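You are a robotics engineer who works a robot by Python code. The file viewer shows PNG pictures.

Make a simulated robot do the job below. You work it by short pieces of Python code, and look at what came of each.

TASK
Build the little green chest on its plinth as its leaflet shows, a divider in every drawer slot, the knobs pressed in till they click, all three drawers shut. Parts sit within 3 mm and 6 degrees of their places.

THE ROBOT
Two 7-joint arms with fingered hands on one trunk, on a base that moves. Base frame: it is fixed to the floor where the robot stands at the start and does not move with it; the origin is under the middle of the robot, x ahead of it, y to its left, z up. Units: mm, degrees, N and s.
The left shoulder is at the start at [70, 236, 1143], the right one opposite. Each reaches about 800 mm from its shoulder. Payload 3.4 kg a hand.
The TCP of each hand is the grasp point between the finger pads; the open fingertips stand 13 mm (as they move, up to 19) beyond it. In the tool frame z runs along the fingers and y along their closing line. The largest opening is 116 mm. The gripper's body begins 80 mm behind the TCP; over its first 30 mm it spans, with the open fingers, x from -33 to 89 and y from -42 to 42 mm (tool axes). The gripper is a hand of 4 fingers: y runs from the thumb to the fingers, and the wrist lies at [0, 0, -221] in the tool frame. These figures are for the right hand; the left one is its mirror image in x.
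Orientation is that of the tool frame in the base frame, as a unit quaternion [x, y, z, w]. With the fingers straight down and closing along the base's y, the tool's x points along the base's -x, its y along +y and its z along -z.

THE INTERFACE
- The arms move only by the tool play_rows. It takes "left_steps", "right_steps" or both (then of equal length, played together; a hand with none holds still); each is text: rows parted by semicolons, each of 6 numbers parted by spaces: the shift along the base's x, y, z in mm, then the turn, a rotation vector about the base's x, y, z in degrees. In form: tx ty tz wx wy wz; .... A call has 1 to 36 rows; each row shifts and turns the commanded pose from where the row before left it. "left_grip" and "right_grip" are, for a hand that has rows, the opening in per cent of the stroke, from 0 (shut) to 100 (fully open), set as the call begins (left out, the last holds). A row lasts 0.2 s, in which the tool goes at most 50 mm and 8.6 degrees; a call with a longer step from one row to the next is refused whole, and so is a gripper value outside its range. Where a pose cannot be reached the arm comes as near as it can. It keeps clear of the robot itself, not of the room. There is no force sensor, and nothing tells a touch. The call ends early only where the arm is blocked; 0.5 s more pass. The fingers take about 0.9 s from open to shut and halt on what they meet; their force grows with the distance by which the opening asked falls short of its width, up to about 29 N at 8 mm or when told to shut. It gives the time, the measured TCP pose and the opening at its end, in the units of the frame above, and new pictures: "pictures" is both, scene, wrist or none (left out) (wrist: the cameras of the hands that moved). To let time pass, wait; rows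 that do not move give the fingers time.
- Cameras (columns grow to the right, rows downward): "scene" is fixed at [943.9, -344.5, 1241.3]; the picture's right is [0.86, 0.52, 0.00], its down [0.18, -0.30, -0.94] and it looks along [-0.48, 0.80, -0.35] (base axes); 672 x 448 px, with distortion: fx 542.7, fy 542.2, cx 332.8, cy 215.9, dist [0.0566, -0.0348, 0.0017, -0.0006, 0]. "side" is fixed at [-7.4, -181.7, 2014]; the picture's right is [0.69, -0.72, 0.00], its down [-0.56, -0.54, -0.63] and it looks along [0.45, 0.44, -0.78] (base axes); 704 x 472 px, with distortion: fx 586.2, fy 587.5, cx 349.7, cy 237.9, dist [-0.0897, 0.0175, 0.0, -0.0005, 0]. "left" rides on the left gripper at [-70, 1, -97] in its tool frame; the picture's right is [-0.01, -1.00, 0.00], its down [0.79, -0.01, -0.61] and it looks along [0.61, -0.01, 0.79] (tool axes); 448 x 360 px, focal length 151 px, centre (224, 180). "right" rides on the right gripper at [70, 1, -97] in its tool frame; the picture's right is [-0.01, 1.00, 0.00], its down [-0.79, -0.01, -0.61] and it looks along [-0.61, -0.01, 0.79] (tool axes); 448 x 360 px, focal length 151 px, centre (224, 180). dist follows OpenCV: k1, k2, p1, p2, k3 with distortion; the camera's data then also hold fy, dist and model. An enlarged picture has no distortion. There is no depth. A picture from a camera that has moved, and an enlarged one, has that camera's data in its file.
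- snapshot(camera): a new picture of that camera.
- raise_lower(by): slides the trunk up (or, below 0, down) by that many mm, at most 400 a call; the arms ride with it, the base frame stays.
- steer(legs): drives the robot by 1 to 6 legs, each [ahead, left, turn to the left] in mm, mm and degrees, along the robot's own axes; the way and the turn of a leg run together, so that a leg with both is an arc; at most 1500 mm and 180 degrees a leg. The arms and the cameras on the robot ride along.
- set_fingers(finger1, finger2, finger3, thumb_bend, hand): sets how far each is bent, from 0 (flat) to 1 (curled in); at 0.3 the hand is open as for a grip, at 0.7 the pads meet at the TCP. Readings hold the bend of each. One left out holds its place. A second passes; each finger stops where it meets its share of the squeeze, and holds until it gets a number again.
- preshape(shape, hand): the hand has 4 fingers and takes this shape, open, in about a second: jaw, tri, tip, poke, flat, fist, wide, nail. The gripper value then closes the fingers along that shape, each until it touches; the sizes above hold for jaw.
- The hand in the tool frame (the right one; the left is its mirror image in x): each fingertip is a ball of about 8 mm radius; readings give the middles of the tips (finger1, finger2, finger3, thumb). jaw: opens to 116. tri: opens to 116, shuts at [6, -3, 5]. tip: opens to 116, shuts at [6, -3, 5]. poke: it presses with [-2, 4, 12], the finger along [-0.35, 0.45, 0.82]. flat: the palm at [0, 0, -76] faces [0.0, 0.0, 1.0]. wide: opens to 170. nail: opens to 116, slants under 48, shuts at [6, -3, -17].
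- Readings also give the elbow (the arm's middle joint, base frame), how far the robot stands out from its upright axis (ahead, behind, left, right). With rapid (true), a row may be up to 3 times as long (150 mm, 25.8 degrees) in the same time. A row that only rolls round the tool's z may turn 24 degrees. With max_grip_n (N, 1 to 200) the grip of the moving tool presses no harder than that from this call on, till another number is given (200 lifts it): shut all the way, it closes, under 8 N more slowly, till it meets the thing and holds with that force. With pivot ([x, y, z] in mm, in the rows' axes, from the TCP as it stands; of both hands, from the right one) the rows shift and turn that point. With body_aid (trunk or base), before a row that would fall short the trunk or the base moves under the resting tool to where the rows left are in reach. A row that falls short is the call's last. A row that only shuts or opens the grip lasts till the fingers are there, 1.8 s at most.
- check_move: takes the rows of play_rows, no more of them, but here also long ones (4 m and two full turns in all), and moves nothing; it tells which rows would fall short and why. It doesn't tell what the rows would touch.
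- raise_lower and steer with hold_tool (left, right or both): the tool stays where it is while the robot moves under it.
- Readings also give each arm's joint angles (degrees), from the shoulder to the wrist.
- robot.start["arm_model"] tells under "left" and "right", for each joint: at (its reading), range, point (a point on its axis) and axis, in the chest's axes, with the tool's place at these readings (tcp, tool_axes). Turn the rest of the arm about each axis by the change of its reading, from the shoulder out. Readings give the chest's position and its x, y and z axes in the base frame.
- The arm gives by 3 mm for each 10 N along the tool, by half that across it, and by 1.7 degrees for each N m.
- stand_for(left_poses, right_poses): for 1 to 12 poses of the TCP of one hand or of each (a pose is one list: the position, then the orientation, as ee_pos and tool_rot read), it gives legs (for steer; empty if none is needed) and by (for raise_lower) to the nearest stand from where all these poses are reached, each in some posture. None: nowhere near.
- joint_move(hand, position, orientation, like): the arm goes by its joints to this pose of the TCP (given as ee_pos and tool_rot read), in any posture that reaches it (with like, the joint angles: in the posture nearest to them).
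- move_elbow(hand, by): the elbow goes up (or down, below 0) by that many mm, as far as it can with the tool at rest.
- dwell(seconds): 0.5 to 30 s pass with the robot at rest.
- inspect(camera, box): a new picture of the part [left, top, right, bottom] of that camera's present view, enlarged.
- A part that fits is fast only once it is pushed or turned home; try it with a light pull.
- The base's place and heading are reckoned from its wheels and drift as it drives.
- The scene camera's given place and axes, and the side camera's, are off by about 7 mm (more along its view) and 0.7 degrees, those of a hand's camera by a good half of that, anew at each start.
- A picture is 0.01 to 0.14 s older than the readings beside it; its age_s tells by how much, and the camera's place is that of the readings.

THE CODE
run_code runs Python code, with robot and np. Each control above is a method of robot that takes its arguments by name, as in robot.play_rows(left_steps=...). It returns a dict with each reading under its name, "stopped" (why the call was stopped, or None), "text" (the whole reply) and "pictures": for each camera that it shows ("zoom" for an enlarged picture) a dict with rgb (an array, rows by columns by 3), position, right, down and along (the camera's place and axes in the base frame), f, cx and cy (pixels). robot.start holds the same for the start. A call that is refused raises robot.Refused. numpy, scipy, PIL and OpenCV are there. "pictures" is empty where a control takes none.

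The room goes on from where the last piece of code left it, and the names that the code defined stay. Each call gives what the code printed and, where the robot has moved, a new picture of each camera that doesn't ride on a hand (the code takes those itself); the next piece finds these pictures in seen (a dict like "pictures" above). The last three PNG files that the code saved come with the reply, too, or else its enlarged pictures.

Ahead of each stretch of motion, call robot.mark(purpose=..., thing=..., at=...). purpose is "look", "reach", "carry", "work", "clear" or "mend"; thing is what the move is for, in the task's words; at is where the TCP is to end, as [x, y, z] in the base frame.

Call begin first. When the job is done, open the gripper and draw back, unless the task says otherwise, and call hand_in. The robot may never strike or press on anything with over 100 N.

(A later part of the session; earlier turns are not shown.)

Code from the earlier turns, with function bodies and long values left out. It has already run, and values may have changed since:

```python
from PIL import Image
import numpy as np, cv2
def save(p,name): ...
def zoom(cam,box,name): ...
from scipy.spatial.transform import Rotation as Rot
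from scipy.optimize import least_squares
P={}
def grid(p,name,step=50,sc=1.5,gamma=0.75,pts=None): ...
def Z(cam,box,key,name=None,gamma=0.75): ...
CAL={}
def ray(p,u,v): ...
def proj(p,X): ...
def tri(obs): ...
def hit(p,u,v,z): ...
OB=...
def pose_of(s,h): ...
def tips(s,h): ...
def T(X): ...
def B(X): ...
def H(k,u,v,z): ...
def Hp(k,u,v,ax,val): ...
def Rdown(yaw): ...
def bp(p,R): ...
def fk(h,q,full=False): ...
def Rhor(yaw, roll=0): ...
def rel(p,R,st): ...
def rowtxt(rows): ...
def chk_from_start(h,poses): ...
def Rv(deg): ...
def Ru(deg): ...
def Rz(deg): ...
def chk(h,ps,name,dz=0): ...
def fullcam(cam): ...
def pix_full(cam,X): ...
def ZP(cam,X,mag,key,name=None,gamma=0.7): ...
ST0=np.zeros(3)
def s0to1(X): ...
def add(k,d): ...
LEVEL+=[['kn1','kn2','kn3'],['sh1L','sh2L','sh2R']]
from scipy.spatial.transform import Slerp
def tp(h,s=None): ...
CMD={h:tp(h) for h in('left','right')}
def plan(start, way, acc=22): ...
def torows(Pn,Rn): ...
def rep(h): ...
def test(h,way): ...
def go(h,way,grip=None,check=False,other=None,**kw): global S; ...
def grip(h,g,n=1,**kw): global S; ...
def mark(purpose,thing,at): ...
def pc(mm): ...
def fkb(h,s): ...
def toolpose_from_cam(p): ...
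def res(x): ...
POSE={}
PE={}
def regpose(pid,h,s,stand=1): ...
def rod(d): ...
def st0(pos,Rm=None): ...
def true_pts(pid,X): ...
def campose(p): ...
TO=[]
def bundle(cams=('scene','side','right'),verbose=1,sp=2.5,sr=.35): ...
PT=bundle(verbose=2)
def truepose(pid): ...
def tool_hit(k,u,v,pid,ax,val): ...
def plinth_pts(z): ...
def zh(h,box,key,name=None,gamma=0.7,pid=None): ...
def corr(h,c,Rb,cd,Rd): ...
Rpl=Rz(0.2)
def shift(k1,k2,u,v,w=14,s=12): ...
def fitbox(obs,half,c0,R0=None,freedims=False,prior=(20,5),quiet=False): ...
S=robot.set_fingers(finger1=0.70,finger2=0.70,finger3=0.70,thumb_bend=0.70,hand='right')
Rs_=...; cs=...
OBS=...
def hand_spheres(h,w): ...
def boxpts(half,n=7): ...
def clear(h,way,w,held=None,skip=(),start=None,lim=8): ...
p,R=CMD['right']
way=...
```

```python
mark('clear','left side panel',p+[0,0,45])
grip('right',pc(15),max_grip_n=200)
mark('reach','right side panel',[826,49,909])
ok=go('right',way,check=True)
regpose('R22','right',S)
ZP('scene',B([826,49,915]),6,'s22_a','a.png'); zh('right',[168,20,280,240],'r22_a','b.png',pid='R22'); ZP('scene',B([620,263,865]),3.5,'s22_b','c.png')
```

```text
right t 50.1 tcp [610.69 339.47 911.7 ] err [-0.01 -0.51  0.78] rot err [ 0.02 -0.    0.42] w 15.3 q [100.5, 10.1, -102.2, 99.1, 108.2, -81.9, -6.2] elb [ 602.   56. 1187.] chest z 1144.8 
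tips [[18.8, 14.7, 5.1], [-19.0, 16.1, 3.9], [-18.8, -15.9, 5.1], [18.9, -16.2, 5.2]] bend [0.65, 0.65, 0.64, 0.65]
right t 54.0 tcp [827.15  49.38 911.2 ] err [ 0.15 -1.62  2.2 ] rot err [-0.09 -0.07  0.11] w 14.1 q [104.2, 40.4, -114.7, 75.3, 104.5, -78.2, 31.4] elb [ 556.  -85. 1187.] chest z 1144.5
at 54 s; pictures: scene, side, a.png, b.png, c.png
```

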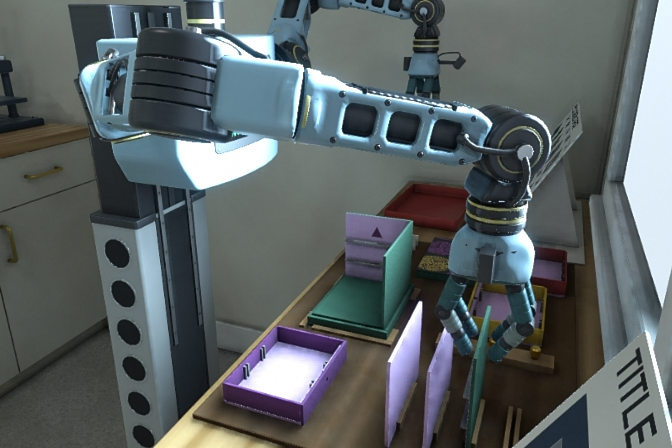

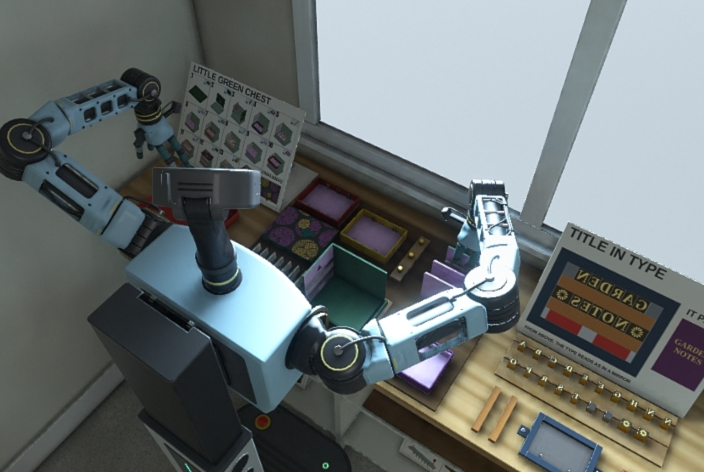

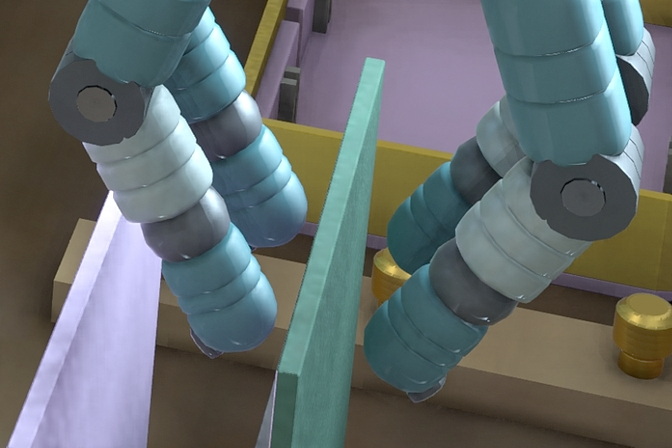

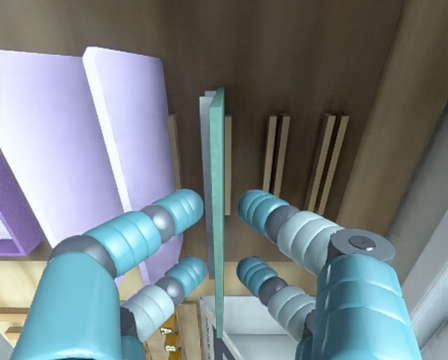

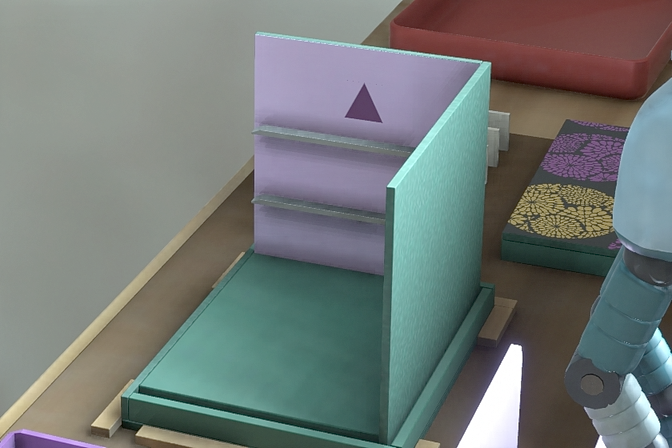

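```python
p,R=CMD['right']; p=p+[-1.2,0,0]
Rr=Rdown(-179.7)
way=[(p+[0,0,20],R,15,5),(p+[0,0,160],R,45,15),(p+[-30,10,165],Rdown(-95),48,15),([640,150,1074],Rdown(-165),48,15),([600,186,1072],Rr,45,15),([600,187,1040],Rr,45,5),([603,187.5,935],Rr,35)]
clear('right',way,0,held=(np.array([825.9,49.3,853.1]),Rot.identity(),(2,57.7,66.45)),skip=('side1','side1run'),start=(p,R))
test('right',way)
```

```text
20 rows; close: ['held-mat 0.1 @0%', 'held-table 6.6 @0%', 'held-back 7.8 @100%']
20 rows
every row is in reach
at 54 s; pictures: scene, side
```

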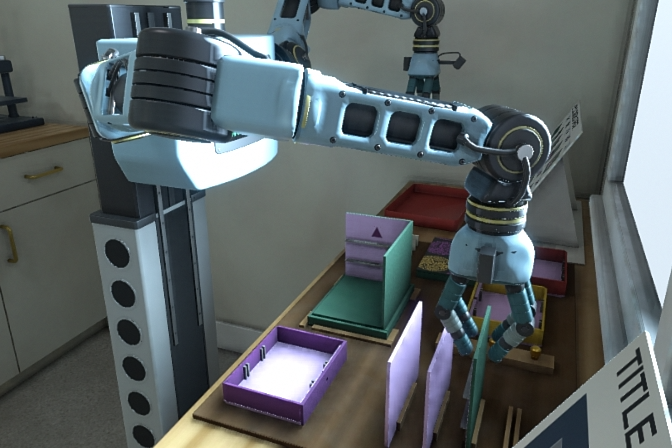

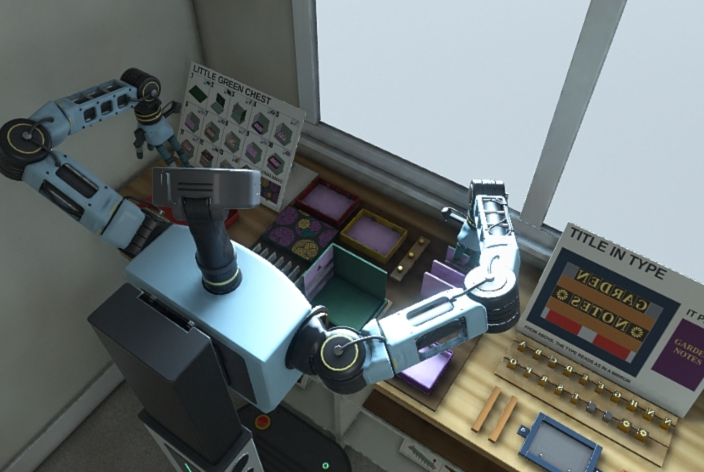

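```python
go('right',[(p,R,3)],grip=0.5); 
print(S['right_fingertips'],S['right_bend'])
regpose('R23','right',S)
zh('right',[168,20,280,240],'r23_a','b.png',pid='R23')
```

```text
right t 55.5 tcp [826.59  49.67 910.1 ] err [ 0.79 -1.33  1.1 ] rot err [-0.01 -0.16  0.11] w 0.0 q [104.2, 40.5, -114.7, 75.6, 104.3, -78.1, 31.7] elb [ 555.  -84. 1187.] chest z 1144.5 
[[19.7, 6.7, 4.0], [-19.7, 6.6, 4.5], [-19.6, -6.4, 3.0], [18.6, -6.0, 4.1]] [0.71, 0.7, 0.71, 0.72]
at 56 s; pictures: scene, side, b.png
```

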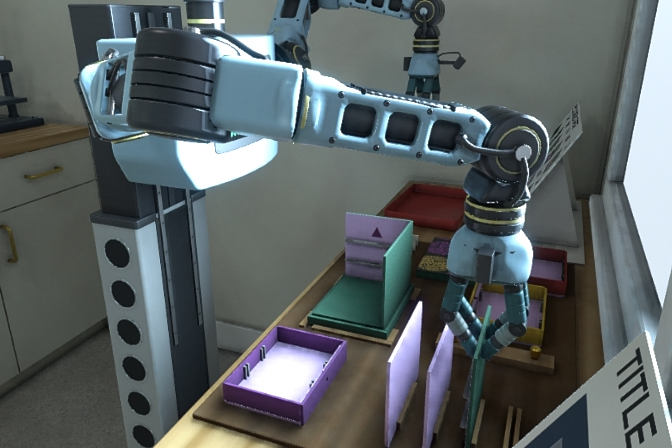

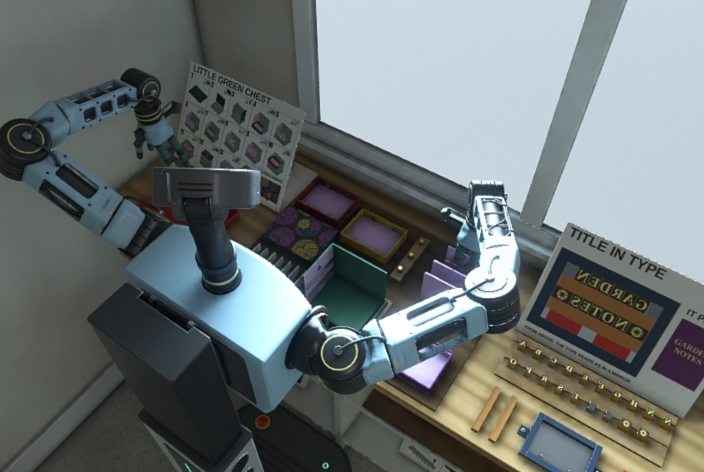

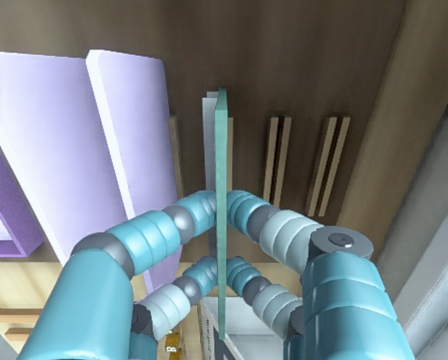

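```python
mark('carry','right side panel',[609,188,915])
ok=go('right',way)
regpose('R24','right',S); print(S['right_fingertips'])
ZP('scene',B([608,188,875]),3.8,'s24_a','a.png',0.6); ZP('side',B([608,188,870]),6,'d24_a','b.png',0.6); zh('right',[168,0,280,150],'r24_a','c.png',pid='R24')
```

```text
right t 60.0 tcp [601.85 187.1  938.  ] err [-1.15 -0.4   3.  ] rot err [-0.11  0.12  0.27] w 0.3 q [128.4, 40.3, -124.0, 131.3, 108.1, -66.9, 168.4] elb [ 517.  -84. 1270.] chest z 1143.4 
[[19.7, 6.7, 4.0], [-19.7, 6.6, 4.5], [-19.6, -6.4, 3.0], [19.1, -5.3, 2.9]]
at 60 s; pictures: scene, side, a.png, b.png, c.png
```

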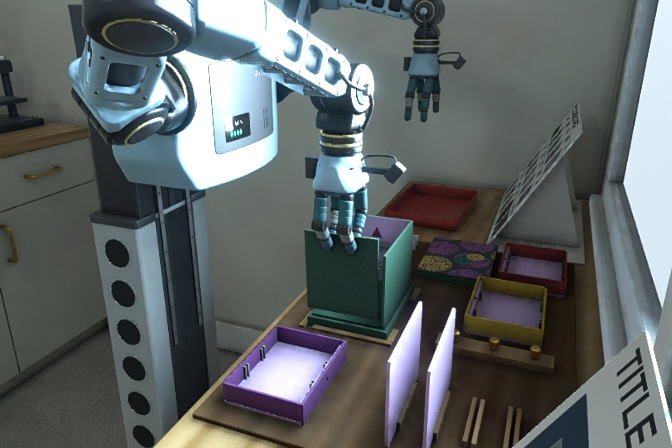

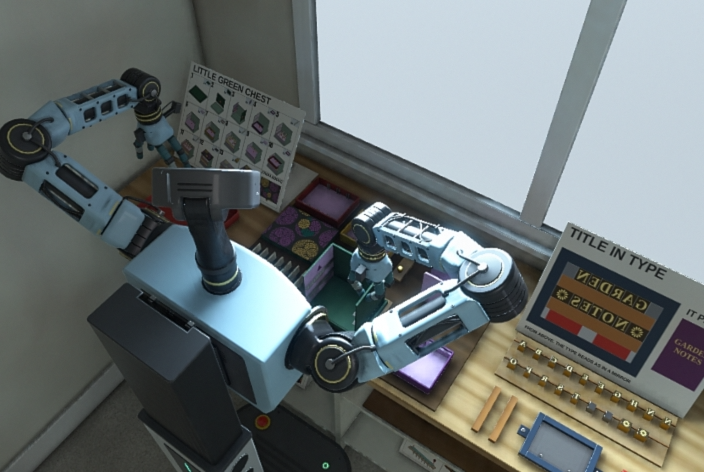

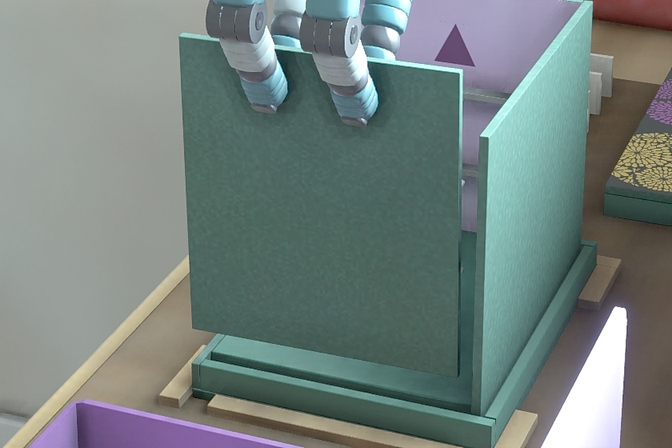

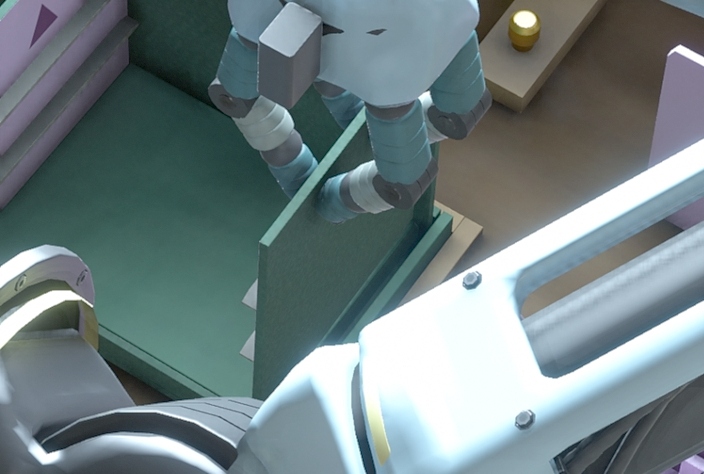

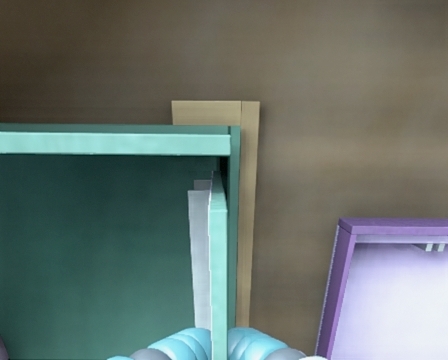

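```python
zh('right',[205,50,245,100],'r24_b','a.png',0.5,pid='R24'); ZP('side',B([640,188,815]),14,'d24_b','b.png',0.5)
cs,Rs_,hs=fitbox([('s24_a',179,37,(-1,-1,1)),('s24_a',460,72,(1,-1,1)),('s24_a',193,328,(-1,-1,-1)),('s24_a',458,376,(1,-1,-1)),('d24_a',267,247,(-1,-1,1)),('d24_a',259,242,(-1,1,1)),('d24_a',252,395,(-1,1,None)),('d24_a',322,340,(None,-1,-1)),('d24_a',362,110,(None,1,1))],(57.7,2,66.45),np.array([603,188,883.]),prior=(30,20))
print([cs+Rs_.apply([s*57.7,0,t*66.45]) for s in(-1,1) for t in (-1,1)])
for X in ([660,187,817],[660,184.8,803.65],[668,185,803.65],[660,180,803.65]): print(X,proj('d24_b',B(X)))
```

```text
centre [601.62 189.21 882.02] rot [ 1.24 -0.76  0.96] dims [115.4   4.  132.9] res [[0, -1], [-1, 0], [1, 1], [0, 1], [1, 0], [0, 0], [0, 0], [0, 0], [1, 0]]
[array([544.8 , 189.69, 814.81]), array([543.07, 186.81, 947.67]), array([660.17, 191.61, 816.36]), array([658.44, 188.73, 949.22])]
[660, 187, 817] [422.15 157.1 ]
[660, 184.8, 803.65] [428.95 204.5 ]
[668, 185, 803.65] [452.08 172.71]
[660, 180, 803.65] [451.84 217.5 ]
at 60 s; pictures: a.png, b.png
```

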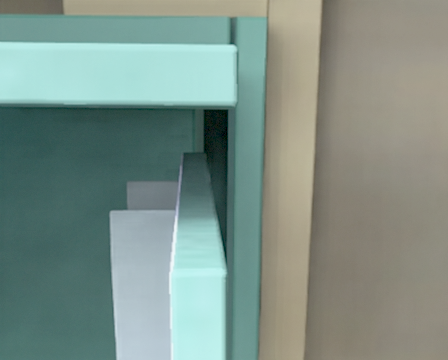

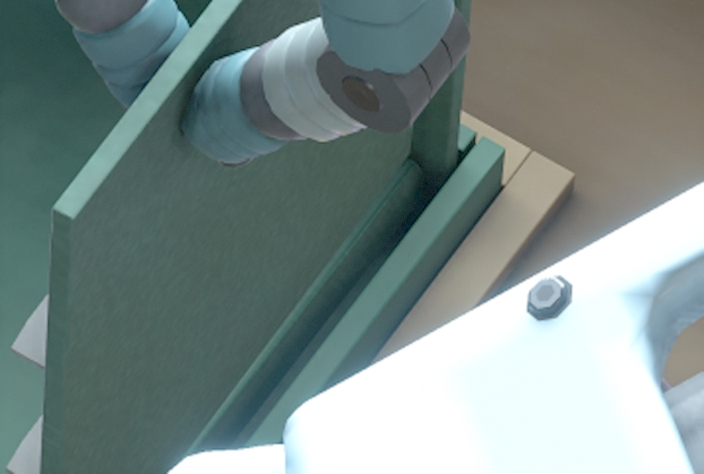

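```python
p,R=corr('right',cs,Rs_,[609.6,187.9,805.6+66.45],Rz(0.3)); print(p)
ok=go('right',[(p,R,7)])
regpose('R25','right',S); print(S['right_fingertips'])
ZP('scene',B([608,188,875]),3.8,'s25_a','a.png',0.6); ZP('scene',B([556,188,806]),14,'s25_b','b.png',0.6); zh('right',[205,50,245,100],'r25_b','c.png',0.5,pid='R25')
```

```text
[611.66 187.31 925.04]
right t 60.7 tcp [610.61 187.99 926.3 ] err [-1.06  0.68  1.26] rot err [0.26 0.01 0.01] w 0.3 q [126.5, 38.5, -124.8, 128.7, 107.4, -66.7, 168.3] elb [ 527.  -79. 1266.] chest z 1143.4 
[[19.7, 6.7, 4.0], [-19.7, 6.6, 4.5], [-19.6, -6.4, 3.0], [19.1, -5.3, 2.9]]
at 61 s; pictures: scene, side, a.png, b.png, c.png
```

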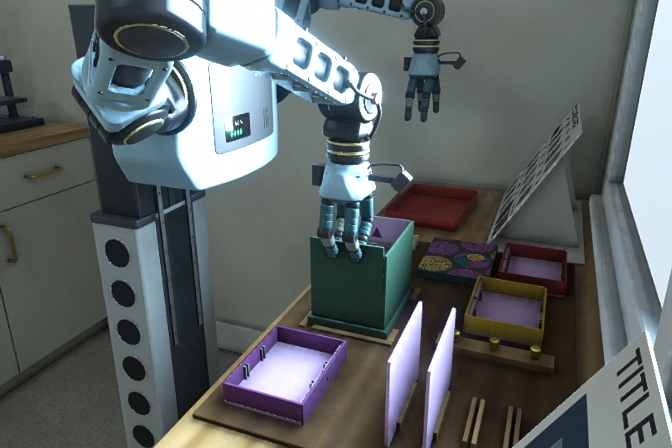

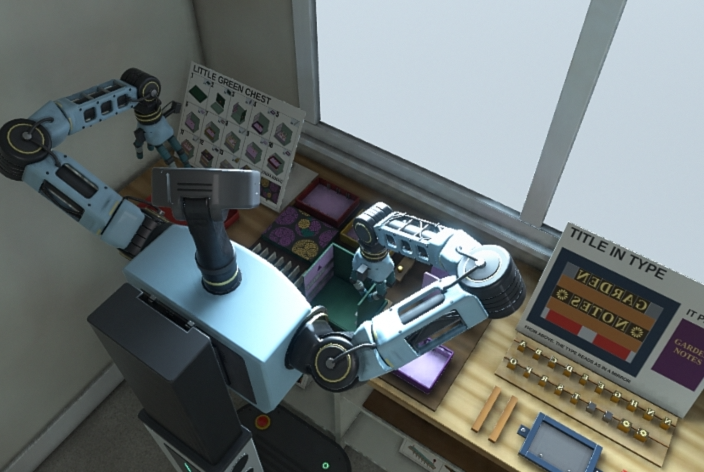

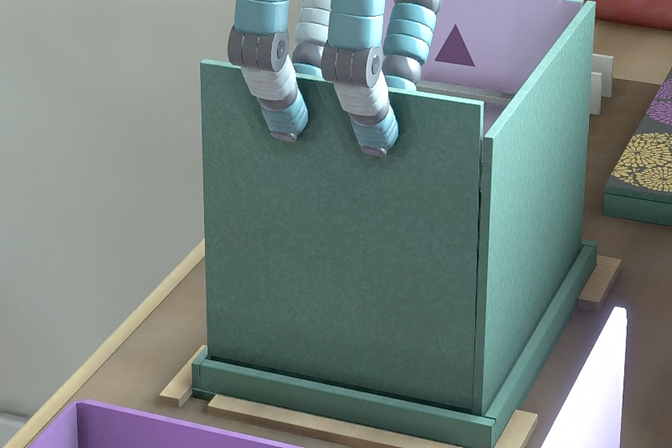

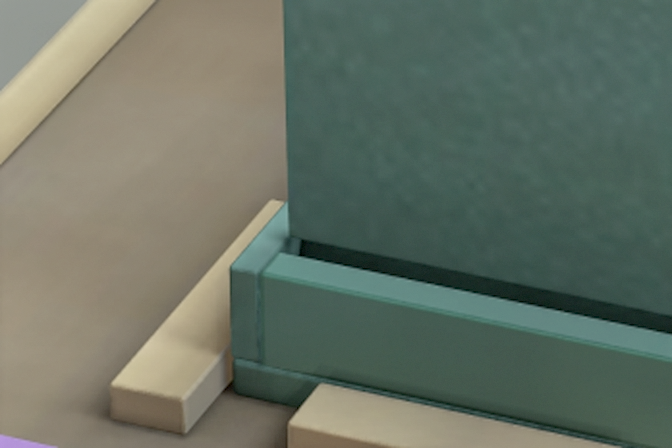

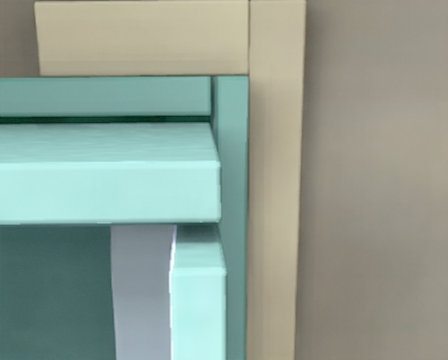

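```python
print(Hp('s25_b',290,237,1,185.7),H('s25_b',279,253,803.65),Hp('s25_a',200,64,1,185.7),Hp('s25_a',480,103,1,185.7),Hp('s25_a',484,137,1,186))
p,R=CMD['right']; mark('work','right side panel',p+[0,0,-16])
ok=go('right',[(p+[0.2,0,-8],R,3)])
ZP('scene',B([608,188,875]),3.8,'s26_a','a.png',0.6); ZP('scene',B([556,188,806]),14,'s26_b','b.png',0.6)
```

```text
[552.05 185.7  804.81] [551.51 183.82 803.65] [551.54 185.7  936.65] [667.47 185.7  938.37] [669.33 186.   924.51]
right t 61.7 tcp [610.76 186.45 918.7 ] err [-1.11 -0.86  1.66] rot err [0.26 0.01 0.01] w 0.3 q [126.3, 37.5, -126.4, 128.4, 106.7, -65.0, 168.4] elb [ 530.  -75. 1265.] chest z 1143.5
at 62 s; pictures: scene, side, a.png, b.png
```

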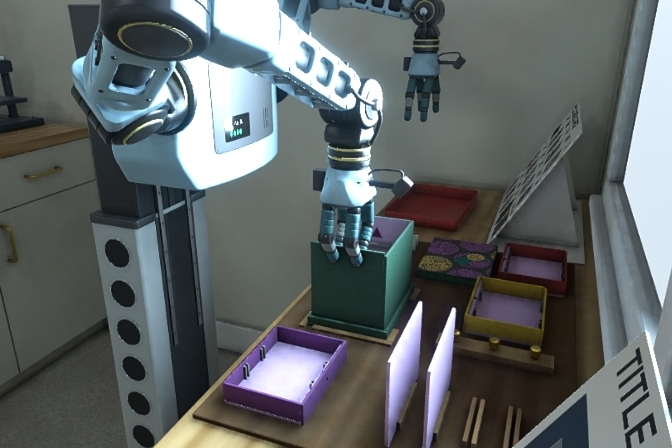

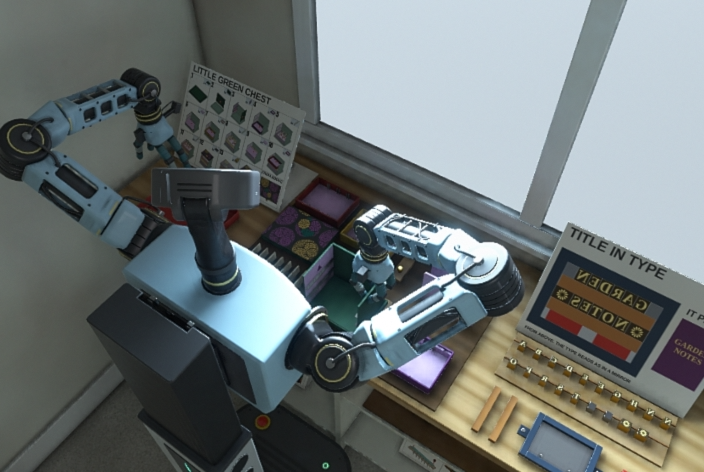

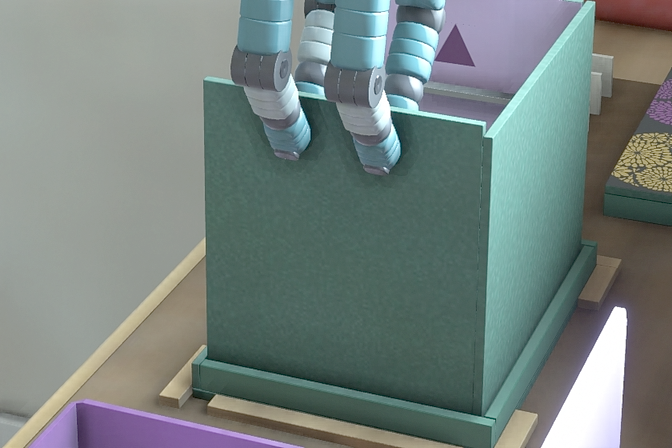

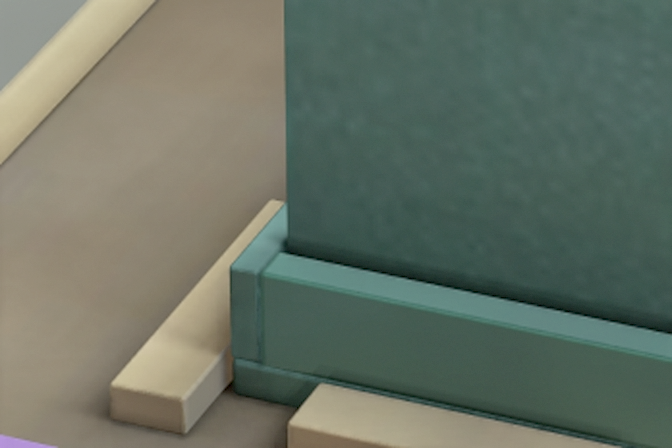

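```python
p,R=CMD['right']
ok=go('right',[(p+[-0.8,0,-9],R,4)])
ZP('scene',B([608,188,875]),3.8,'s27_a','a.png',0.6)
print(proj('s27_a',B([552,185.8,924.5])),proj('s27_a',B([667.4,186,924.5])))
```

```text
right t 62.5 tcp [610.03 189.41 914.4 ] err [-1.04  2.1   6.36] rot err [ 0.24 -0.22  0.01] w 0.6 q [125.6, 37.2, -126.8, 128.4, 105.7, -64.3, 169.0] elb [ 531.  -71. 1263.] chest z 1144.6 
[201.8   92.21] [479.11 136.25]
at 62 s; pictures: scene, side, a.png
```

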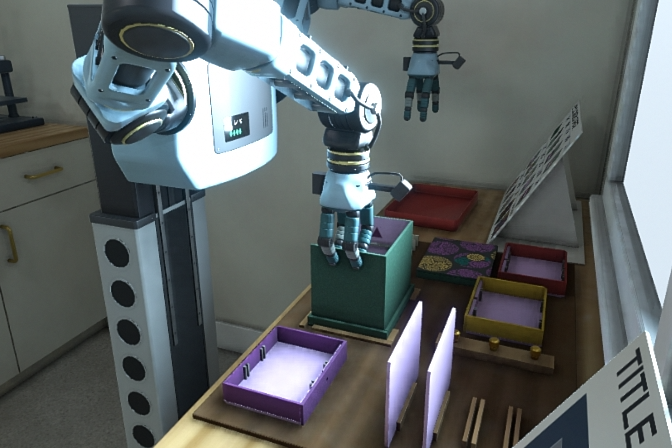

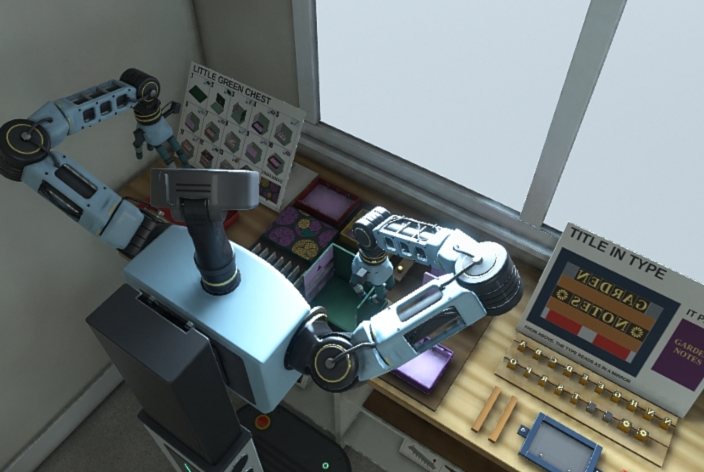

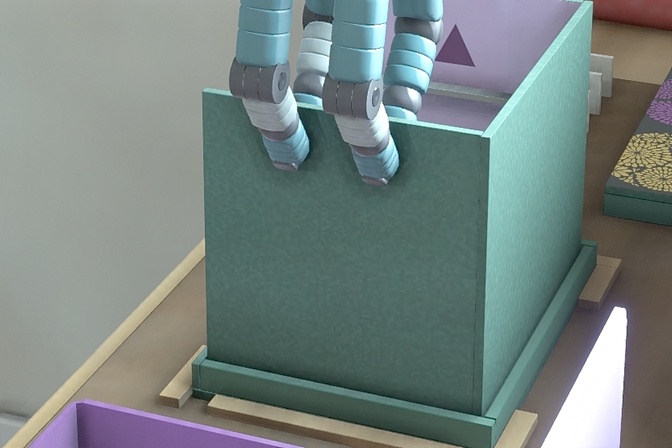

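```python
for k in('side1','side1run'): OBS.pop(k)
OBS['sideR']=([551.7,185.8,792],[667.4,190,924.6]); OBS['runR1']=([551.7,189,833],[667,197,836]); OBS['runR2']=([551.7,189,871],[667,197,874.5])
p,R=CMD['right']; mark('clear','right side panel',p+[0,0,150])
grip('right',pc(15))
def trunk(dz,hold=None):
    global S
    z0=S['chest position'][2]
    S=robot.raise_lower(by=dz,**({'hold_tool':hold} if hold else {}))
    for h in CMD:
        if hold not in (h,'both'): CMD[h]=(CMD[h][0]+[0,0,dz],CMD[h][1])
        rep(h)
trunk(150)
mark('reach','purple drawer',[580,25,808])
S=robot.preshape(shape='wide',hand='right'); print(S['right_width'],S['right_fingertips'])
way=[([585,50,930],Rdown(-95),48,40),([580.5,26,860],Rdown(-90),35)]
clear('right',way,150)
ok=go('right',way,grip=80,check=True); print(S['right_fingertips'],S['right_bend'])
regpose('R28','right',S)
ZP('scene',B([580,40,830]),3.5,'s28_a','a.png',0.7); zh('right',[110,0,338,200],'r28_a','b.png',pid='R28'); ZP('side',B([610,263,865]),5,'d28_a','c.png',0.6)
```

```text
right t 63.7 tcp [611.34 188.79 910.6 ] err [0.28 1.48 2.56] rot err [ 0.24 -0.22  0.01] w 15.2 q [125.3, 37.0, -127.2, 128.6, 105.0, -63.8, 169.4] elb [ 534.  -72. 1262.] chest z 1144.2 
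tips [[19.0, 15.8, 4.6], [-18.2, 14.7, 4.6], [-18.7, -16.4, 5.0], [19.3, -14.6, 4.9]] bend [0.65, 0.65, 0.65, 0.65]
left t 66.0 tcp [ 573.9   784.97 1183.8 ] err [-0.53  0.49 -0.5 ] rot err [0. 0. 0.] w 115.9 q [27.3, 131.6, -31.6, 115.1, -55.6, 77.7, -89.9] elb [ 270.  756. 1456.] chest z 1292.1 
right t 66.0 tcp [ 610.41  188.64 1058.4 ] err [-0.66  1.33  0.36] rot err [ 0.24 -0.22  0.01] w 15.2 q [125.5, 36.9, -127.3, 128.6, 105.2, -63.7, 169.4] elb [ 535.  -70. 1414.] chest z 1292.1 
166.8 [[19.6, 91.7, -12.7], [-18.2, 93.1, -12.3], [-19.4, -91.4, -12.3], [18.6, -90.6, -10.9]]
14 rows; close: []
right t 70.4 tcp [579.55  26.19 860.7 ] err [-0.95  0.19  0.7 ] rot err [ 0.26  0.22 -0.22] w 136.5 q [80.2, 72.3, -123.3, 122.9, 61.0, -57.1, 60.6] elb [ 436. -180. 1258.] chest z 1291.5 
[[19.1, 75.9, -1.2], [-19.0, 75.6, -0.5], [-19.1, -75.9, -0.3], [19.6, -76.3, -1.6]] [0.2, 0.2, 0.2, 0.31]
at 70 s; pictures: scene, side, a.png, b.png, c.png
```

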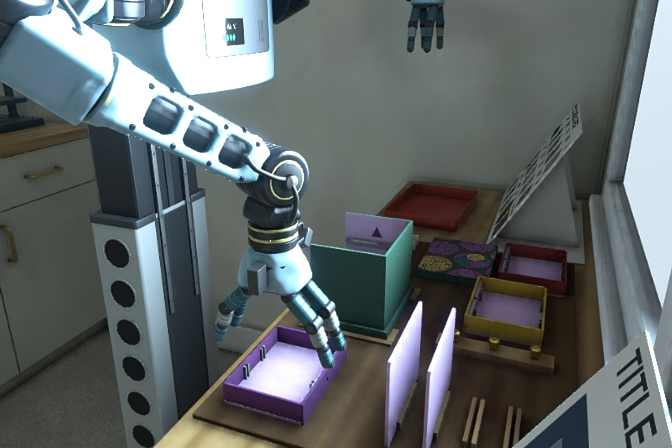

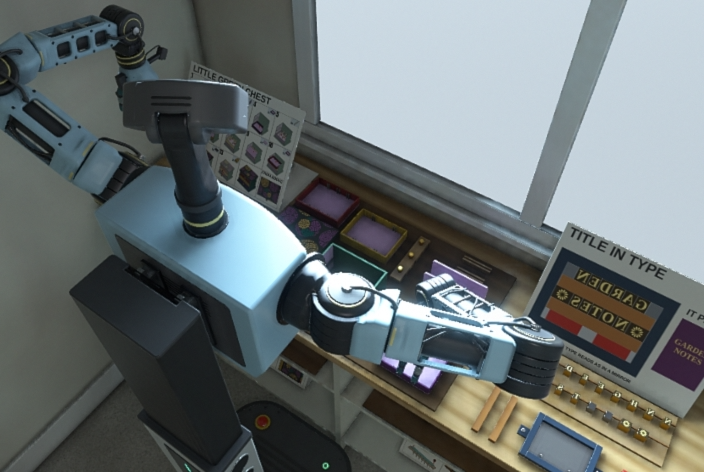

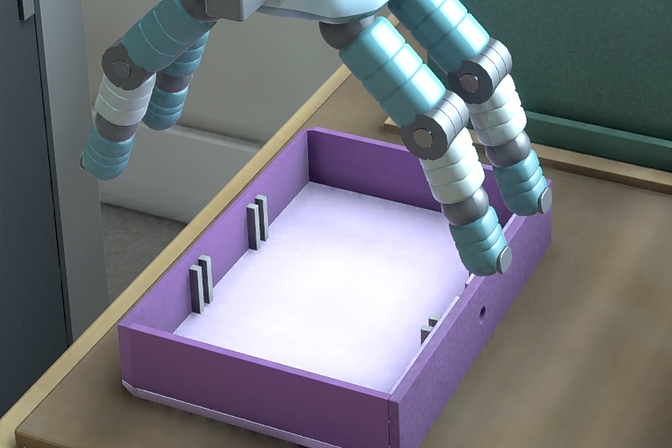

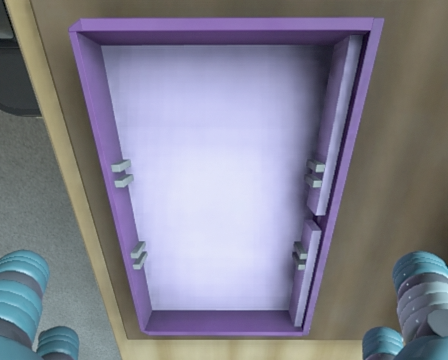

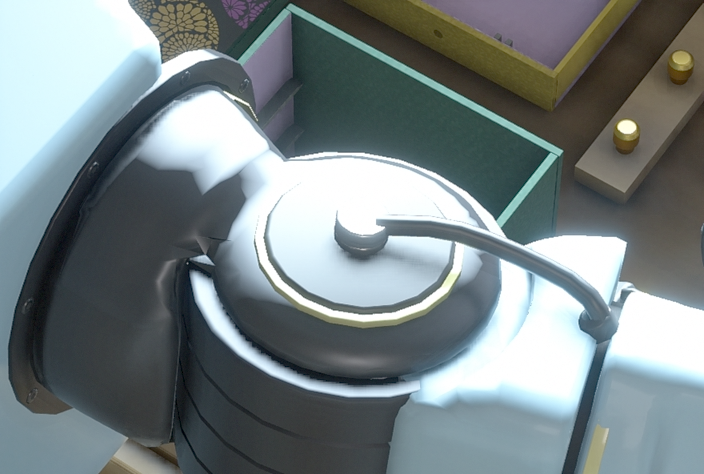

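```python
add('r28_a',dict(pdFarL=(384,18),pdFarR=(308,334)))
TO+=[('s28_a',108,157,'R28',2),('s28_a',163,107,'R28',3),('s28_a',484,251,'R28',1),('s28_a',525,192,'R28',0)]
print([proj('s28_a',X) for X in POSE['R28']['tips']])
zh('right',[140,70,190,120],'r28_b','a.png',1.0,pid='R28'); zh('right',[255,70,315,130],'r28_c','b.png',0.8,pid='R28')
o=POSE['R28']
PTs=PT
def resect(pid,ws,ts=(),sp=2.5,sr=.35):
    def res(x):
        PE[pid]=x; r=[x/[sp,sp,sp,sr,sr,sr]]
        for k,u,v,X in ws: r.append((proj(k,X)-[u,v])/1.0)
        for k,u,v,i in ts: r.append((proj(k,true_pts(pid,POSE[pid]['tips'][i]))-[u,v])/2.5)
        return np.concatenate(r)
    s=least_squares(res,np.zeros(6),loss='soft_l1'); r=res(s.x); print(pid,s.x,r[6:].reshape(-1,2).round(1).tolist())
resect('R28',[('r28_a',384,18,PT['pdFarL']),('r28_a',308,334,PT['pdFarR']),('r28_a',141,334,PT['pdNearR'])],[('s28_a',108,157,2),('s28_a',163,107,3),('s28_a',484,251,1),('s28_a',525,192,0)])
for n,u,v,z in [('rear L',69,29,814.5),('side rear end',80,19,816.3),('side in L',200,31,816.3),('side in R',220,330,816.3),('side out R',220,335,816.3),('floor rear L',102,46,790.5),('floor rear R',151,310,790.5),('floor front L',335,45,790.5),('floor front R',290,310,790.5)]: print(n,H('r28_a',u,v,z))
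```

```text
[array([526.01, 190.15]), array([483.69, 250.69]), array([107.91, 158.5 ]), array([162.8 , 104.02])]
R28 [-1.39  1.24 -1.69 -0.84  0.09 -0.12] [[-0.5, 0.3], [0.3, 0.5], [-0.8, -1.2], [-0.4, 0.7], [-0.4, -0.5], [-1.2, 0.3], [-0.5, 0.3]]
rear L [525.67 117.86 814.5 ]
side rear end [531.14 119.92 816.3 ]
side in L [573.02 116.62 816.3 ]
side in R [577.79 -20.77 816.3 ]
side out R [577.71 -25.14 816.3 ]
floor rear L [528.53 116.69 790.5 ]
floor rear R [525.59 -22.61 790.5 ]
floor front L [628.88 116.04 790.5 ]
floor front R [629.17 -22.66 790.5 ]
at 70 s; pictures: a.png, b.png
```

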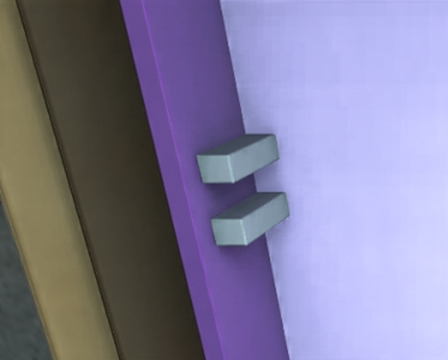

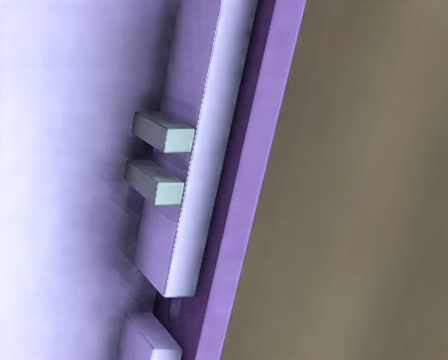

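```python
for n,o in {'pR1':[('s_p1',494,10),('r28_b',215,169)],'pR2':[('s_p1',470,34),('r28_b',229,231)],'pR3':[('s_p1',340,175),('r28_a',136,249)],'pR4':[('s_p1',313,202),('r28_a',138,263)],
 'pF1':[('s_p2',360,196),('r28_c',179,140),('d_p1',282,246)],'pF2':[('s_p2',345,216),('r28_c',169,193),('d_p1',316,265)],'pF3':[('s_p2',257,338),('r28_a',301,252)],'pF4':[('s_p2',241,361),('r28_a',300,265)],
 'pfloorRL':[('s28_a',309,181),('r28_a',102,46)],'pRL':[('s28_a',304,131),('r28_a',69,29),('d_pd',125,226)]}.items(): OB[n]=o
OB['pdNearR']=[('s_pd',77,259),('s_p1',102,358),('d_pd',411,402),('r28_a',141,334)]
LEVEL[1]=['pdFarL','pdFarR','redFL','redFR','yelFL','yelFR']; LEVEL.append(['pR1','pR2','pR3','pR4','pF1','pF2','pF3','pF4']); LEVEL.append(['pdNearR','pRL'])
SAVE=(ST0.copy(),{k:v.copy() for k,v in CAL.items()},{k:v.copy() for k,v in PE.items()},dict(PT))
PT2=bundle(verbose=0)
print(ST0,CAL,{k:PE[k] for k in('R1','R2','R28')})
for n in PT2: print(n,T(PT2[n]),(T(PT2[n])-T(PT[n])).round(1) if n in PT else '', end=' | ')
```

```text
[-0.79 -2.58 -0.05] {'scene': array([-2.75, -7.51, -8.1 ,  0.26, -0.72,  0.05]), 'side': array([  3.92,   1.17, -13.28,   0.39,   0.5 ,  -0.05]), 'right': array([ 1.27,  2.26,  2.36, -0.27, -0.18, -0.55])} {'R1': array([ 0.87,  1.5 ,  0.63, -0.04,  0.05,  0.1 ]), 'R2': array([-0.39, -1.75, -0.73,  0.07,  0.11,  0.09]), 'R28': array([-0.53,  0.48, -0.56, -0.33,  0.3 ,  0.07])}
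plFL [547.5  346.88 803.97] [ 0.5 -0.5  0.3] | plBL [677.02 346.85 803.96] [ 0.5 -0.5  0.3] | plFR [547.97 177.9  804.06] [ 0.6 -0.5  0.3] | pliBL [666.12 335.55 804.16] [ 0.5 -0.5  0.4] | pliFR [551.48 189.97 803.82] [ 0.5 -0.4  0.1] | pdFarL [637.35 118.78 816.91] [ 0.4 -0.2  0.6] | pdNearR [524.27 -23.67 815.01] [ 0.4 -0.3 -1.2] | lidNL [664.14 575.75 803.79] [ 0.4 -0.5  0.5] | lidFL [793.73 578.2  803.78] [ 0.4 -0.5  0.5] | lidNR [666.03 407.32 803.74] [ 0.5 -0.5  0.5] | redFL [808.75 569.36 816.86] [ 0.4 -0.5  0.6] | redFR [809.42 423.58 816.95] [ 0.4 -0.5  0.6] | yelFL [779.38 395.72 816.83] [ 0.4 -0.5  0.6] | yelFR [779.58 250.93 817.  ] [ 0.4 -0.5  0.6] | dv1n [534.16 397.85 811.32] [ 0.5 -0.5  0.3] | dv1f [634.12 398.25 811.48] [ 0.5 -0.5  0.3] | dv7f [633.61 554.58 811.41] [ 0.4 -0.5  0.3] | bkL [911.94 126.31 920.35] [ 0.2 -0.5  0.7] | bkR [912.25 -29.23 920.3 ] [ 0.2 -0.6  0.7] | s2L [869.31 106.45 920.31] [ 0.3 -0.5  0.7] | s2R [869.38  -8.69 920.37] [ 0.3 -0.6  0.7] | s1R [826.4   -8.77 920.3 ] [ 0.3 -0.6  0.7] | plBR [677.89 179.67 803.86] [ 0.5 -0.4  0.3] | pdFarR [637.52 -25.04 816.82] [ 0.5 -0.4  0.5] | s1L [825.98 106.22 920.37] [ 0.3 -0.5  0.7] | kn1 [774.24 202.91 815.47] [ 0.5 -0.5  0.6] | kn2 [829.59 203.11 815.4 ] [ 0.4 -0.5  0.6] | kn3 [884.6  203.58 815.48] [ 0.4 -0.4  0.7] | sh1L [739.78 120.4  900.58] [ 0.4 -0.5  0.5] | sh2L [782.46 120.35 900.61] [ 0.4 -0.5  0.5] | sh2R [782.89 -22.81 900.72] [ 0.4 -0.5  0.5] | pR1 [529.1   72.19 810.24]  | pR2 [529.15  65.46 810.23]  | pR3 [529.21  29.19 810.08]  | pR4 [528.95  22.21 810.1 ]  | pF1 [626.73  72.09 810.29]  | pF2 [626.68  65.29 810.34]  | pF3 [625.22  29.53 810.  ]  | pF4 [625.64  22.09 810.12]  | pfloorRL [527.5  116.29 790.67]  | pRL [524.94 117.37 814.91]  |
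at 70 s; pictures: none, as the robot has not moved
```

```python
ST0[:]=SAVE[0]; CAL.update(SAVE[1]); PE.update(SAVE[2])
ok=go('right',[([582,21.5,835],Rdown(-90),20,8),([582,21.5,808],Rdown(-90),15)],grip=74)
grip('right',0,max_grip_n=16)
regpose('R29','right',S)
ZP('scene',B([580,40,830]),3.5,'s29_a','a.png',0.7); zh('right',[80,0,368,240],'r29_a','b.png',pid='R29')
```

```text
right t 71.8 tcp [581.5  20.8 809.4] err [-0.5 -0.7  1.4] rot err [0.26 0.22 0.27] w 125.8 q [73.0, 65.9, -124.0, 113.6, 57.7, -49.7, 62.0] elb [ 455. -166. 1235.] chest z 1291.6 
right t 72.8 tcp [582.66  21.02 810.2 ] err [ 0.66 -0.48  2.2 ] rot err [ 0.24 -0.1   0.36] w 114.0 q [73.2, 66.0, -123.9, 113.8, 57.7, -49.8, 62.0] elb [ 455. -166. 1237.] chest z 1291.6 
tips [[18.9, 62.2, 5.7], [-18.9, 61.2, 5.8], [-18.3, -63.2, 5.4], [19.2, -63.1, 5.8]] bend [0.32, 0.32, 0.32, 0.31]
at 73 s; pictures: scene, side, a.png, b.png
```

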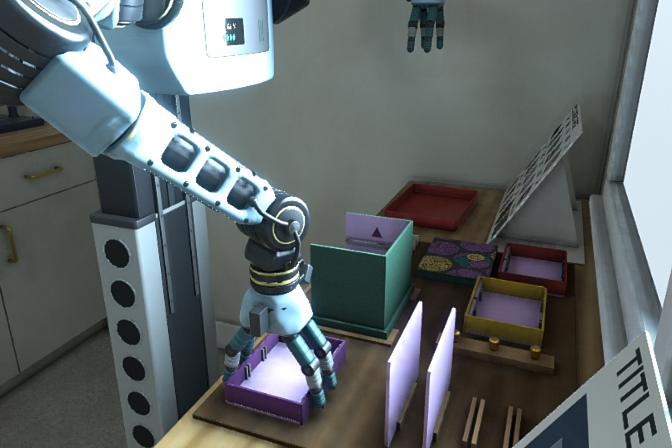

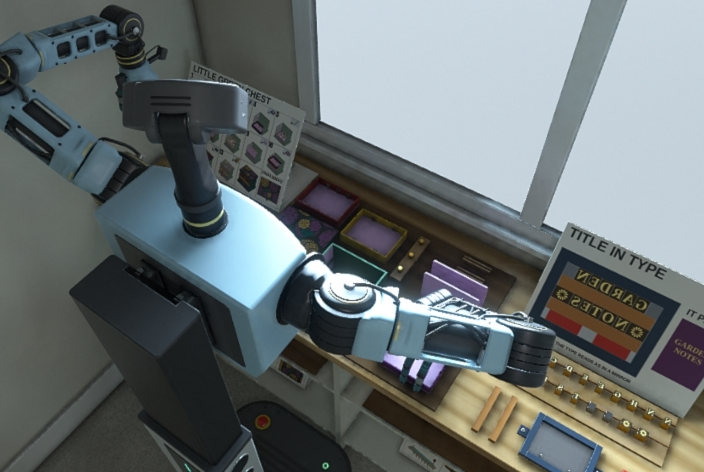

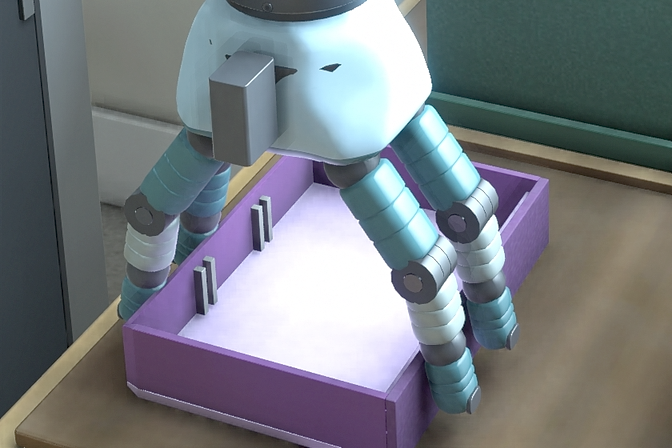

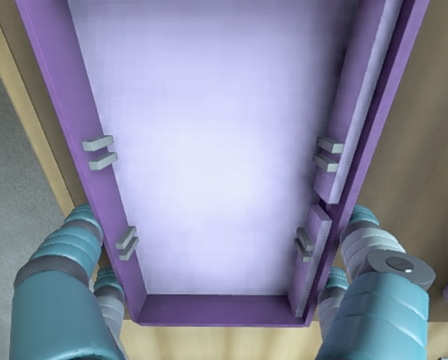

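```python
im=Image.fromarray(P['s21_a']['rgb']).crop((195,200,265,320)).resize((420,720),Image.BICUBIC)
im2=Image.fromarray(P['s_r3']['rgb']).crop((200,160,320,410)).resize((346,720),Image.BICUBIC)
o=Image.new('RGB',(770,720)); o.paste(im,(0,0)); o.paste(im2,(424,0)); Image.fromarray((255*(np.array(o)/255)**.6).astype(np.uint8)).save('a.png')
print('runner',Hp('s_r3',241,187,1,-8.1),Hp('s_r3',241,190,1,-8.1),Hp('s_r3',286,195,1,-8.1),Hp('s_r3',286,201,1,-8.1),Hp('s_r3',216,384,1,-8.1),Hp('s_r3',216,388,1,-8.1),Hp('s_r3',262,391,1,-8.1),Hp('s_r3',262,397,1,-8.1))
p,R=CMD['right']
held=(np.array([580.6,47.4,801.4]),Rot.identity(),(56.6,72,15))
way=[(p+[0,0,32],R,20,12),([540,40,845],Rdown(-30),48,30),([490,110,845],Rdown(40),48,30),([478,210,842],Rdown(90),45,25),([478,289.3,836],Rdown(90),40,15),([486,289.3,830],Rdown(90.2),20)]
clear('right',way,113,held=held,skip=('purple',)); test('right',way+[([583,289.3,826],Rdown(90.2),20)])
```

```text
runner [860.02  -8.1  868.8 ] [860.07  -8.1  868.25] [866.71  -8.1  869.34] [866.83  -8.1  868.23] [859.98  -8.1  830.18] [860.06  -8.1  829.4 ] [866.96  -8.1  831.16] [867.08  -8.1  830.  ]
27 rows; close: ['hand-sideR -5.0 @84%', 'hand-runR1 -4.3 @84%', 'hand-runR2 -3.4 @84%', 'held-mat -0.1 @0%', 'held-table 6.4 @0%', 'held-plinth 5.7 @100%', 'held-runL1 7.9 @100%', 'held-sideR -1.3 @80%', 'held-runR1 -1.4 @81%']
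32 rows
every row is in reach
at 73 s; pictures: scene, side, a.png
```

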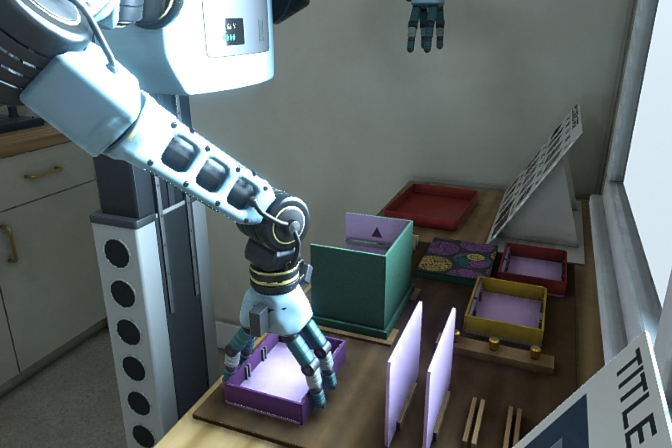

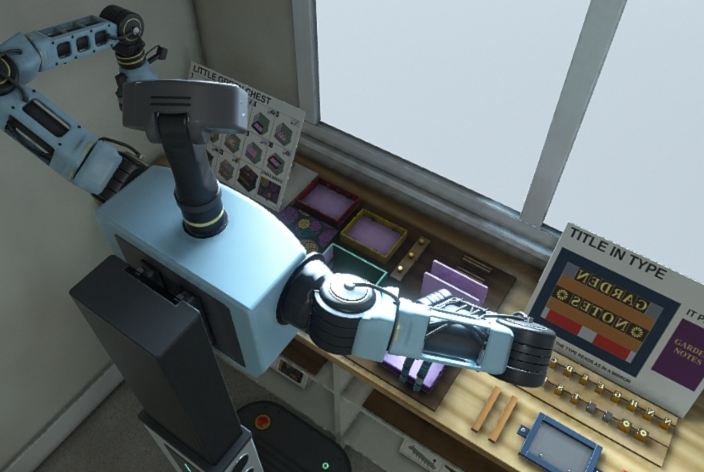

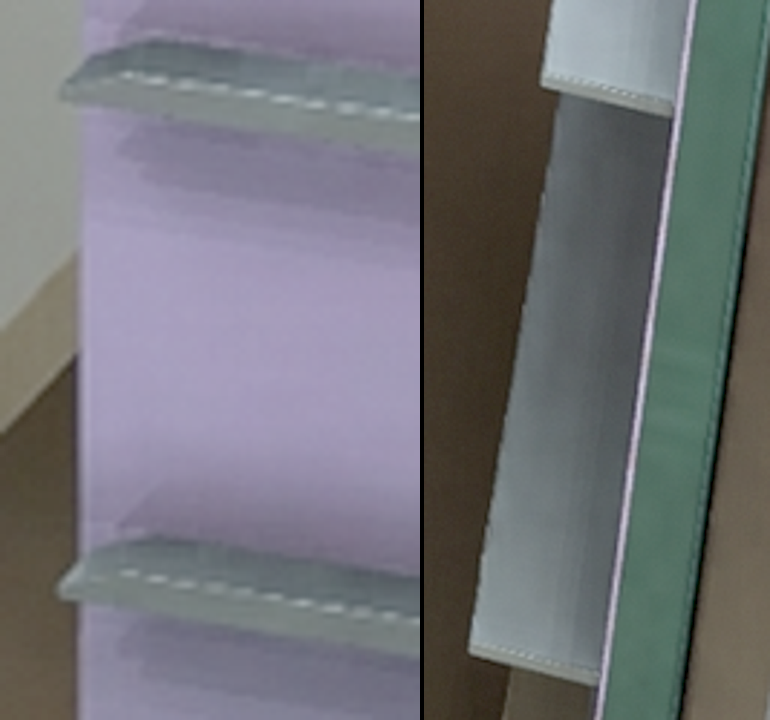

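```python
for k in('runL1','runR1'): OBS[k][0][2]=834.9; OBS[k][1][2]=837.9
for k in('runL2','runR2'): OBS[k][0][2]=873.4; OBS[k][1][2]=876.4
way=[(p+[0,0,32],R,20,12),([530,35,845],Rdown(-20),48,30),([475,85,845],Rdown(50),48,25),([460,170,842],Rdown(90),45,25),([464,280,836],Rdown(90),40,25),([488,289.3,830],Rdown(90.2),20)]
clear('right',way,113,held=held,skip=('purple',),lim=12); ok=test('right',way)
if ok:
    mark('carry','purple drawer',[583,289,826])
    ok=go('right',way)
    regpose('R30','right',S)
    ZP('scene',B([510,263,830]),4,'s30_a','a.png',0.7); zh('right',[80,0,448,240],'r30_a','b.png',0.6,pid='R30')
```

```text
29 rows; close: ['hand-mat 8.2 @0%', 'hand-runL2 10.9 @100%', 'held-mat -0.1 @0%', 'held-table 6.4 @0%', 'held-plinth 4.8 @100%', 'held-sideL 6.1 @100%', 'held-runL1 5.9 @100%', 'held-sideR 5.6 @100%', 'held-runR1 5.4 @100%']
29 rows
every row is in reach
right t 79.3 tcp [489.06 289.78 828.9 ] err [ 1.06  0.48 -1.1 ] rot err [-0.09 -0.07 -0.17] w 113.7 q [59.7, 19.3, -114.5, 115.2, 47.7, -75.0, -71.4] elb [ 555.    7. 1148.] chest z 1293.3
at 79 s; pictures: scene, side, a.png, b.png
```

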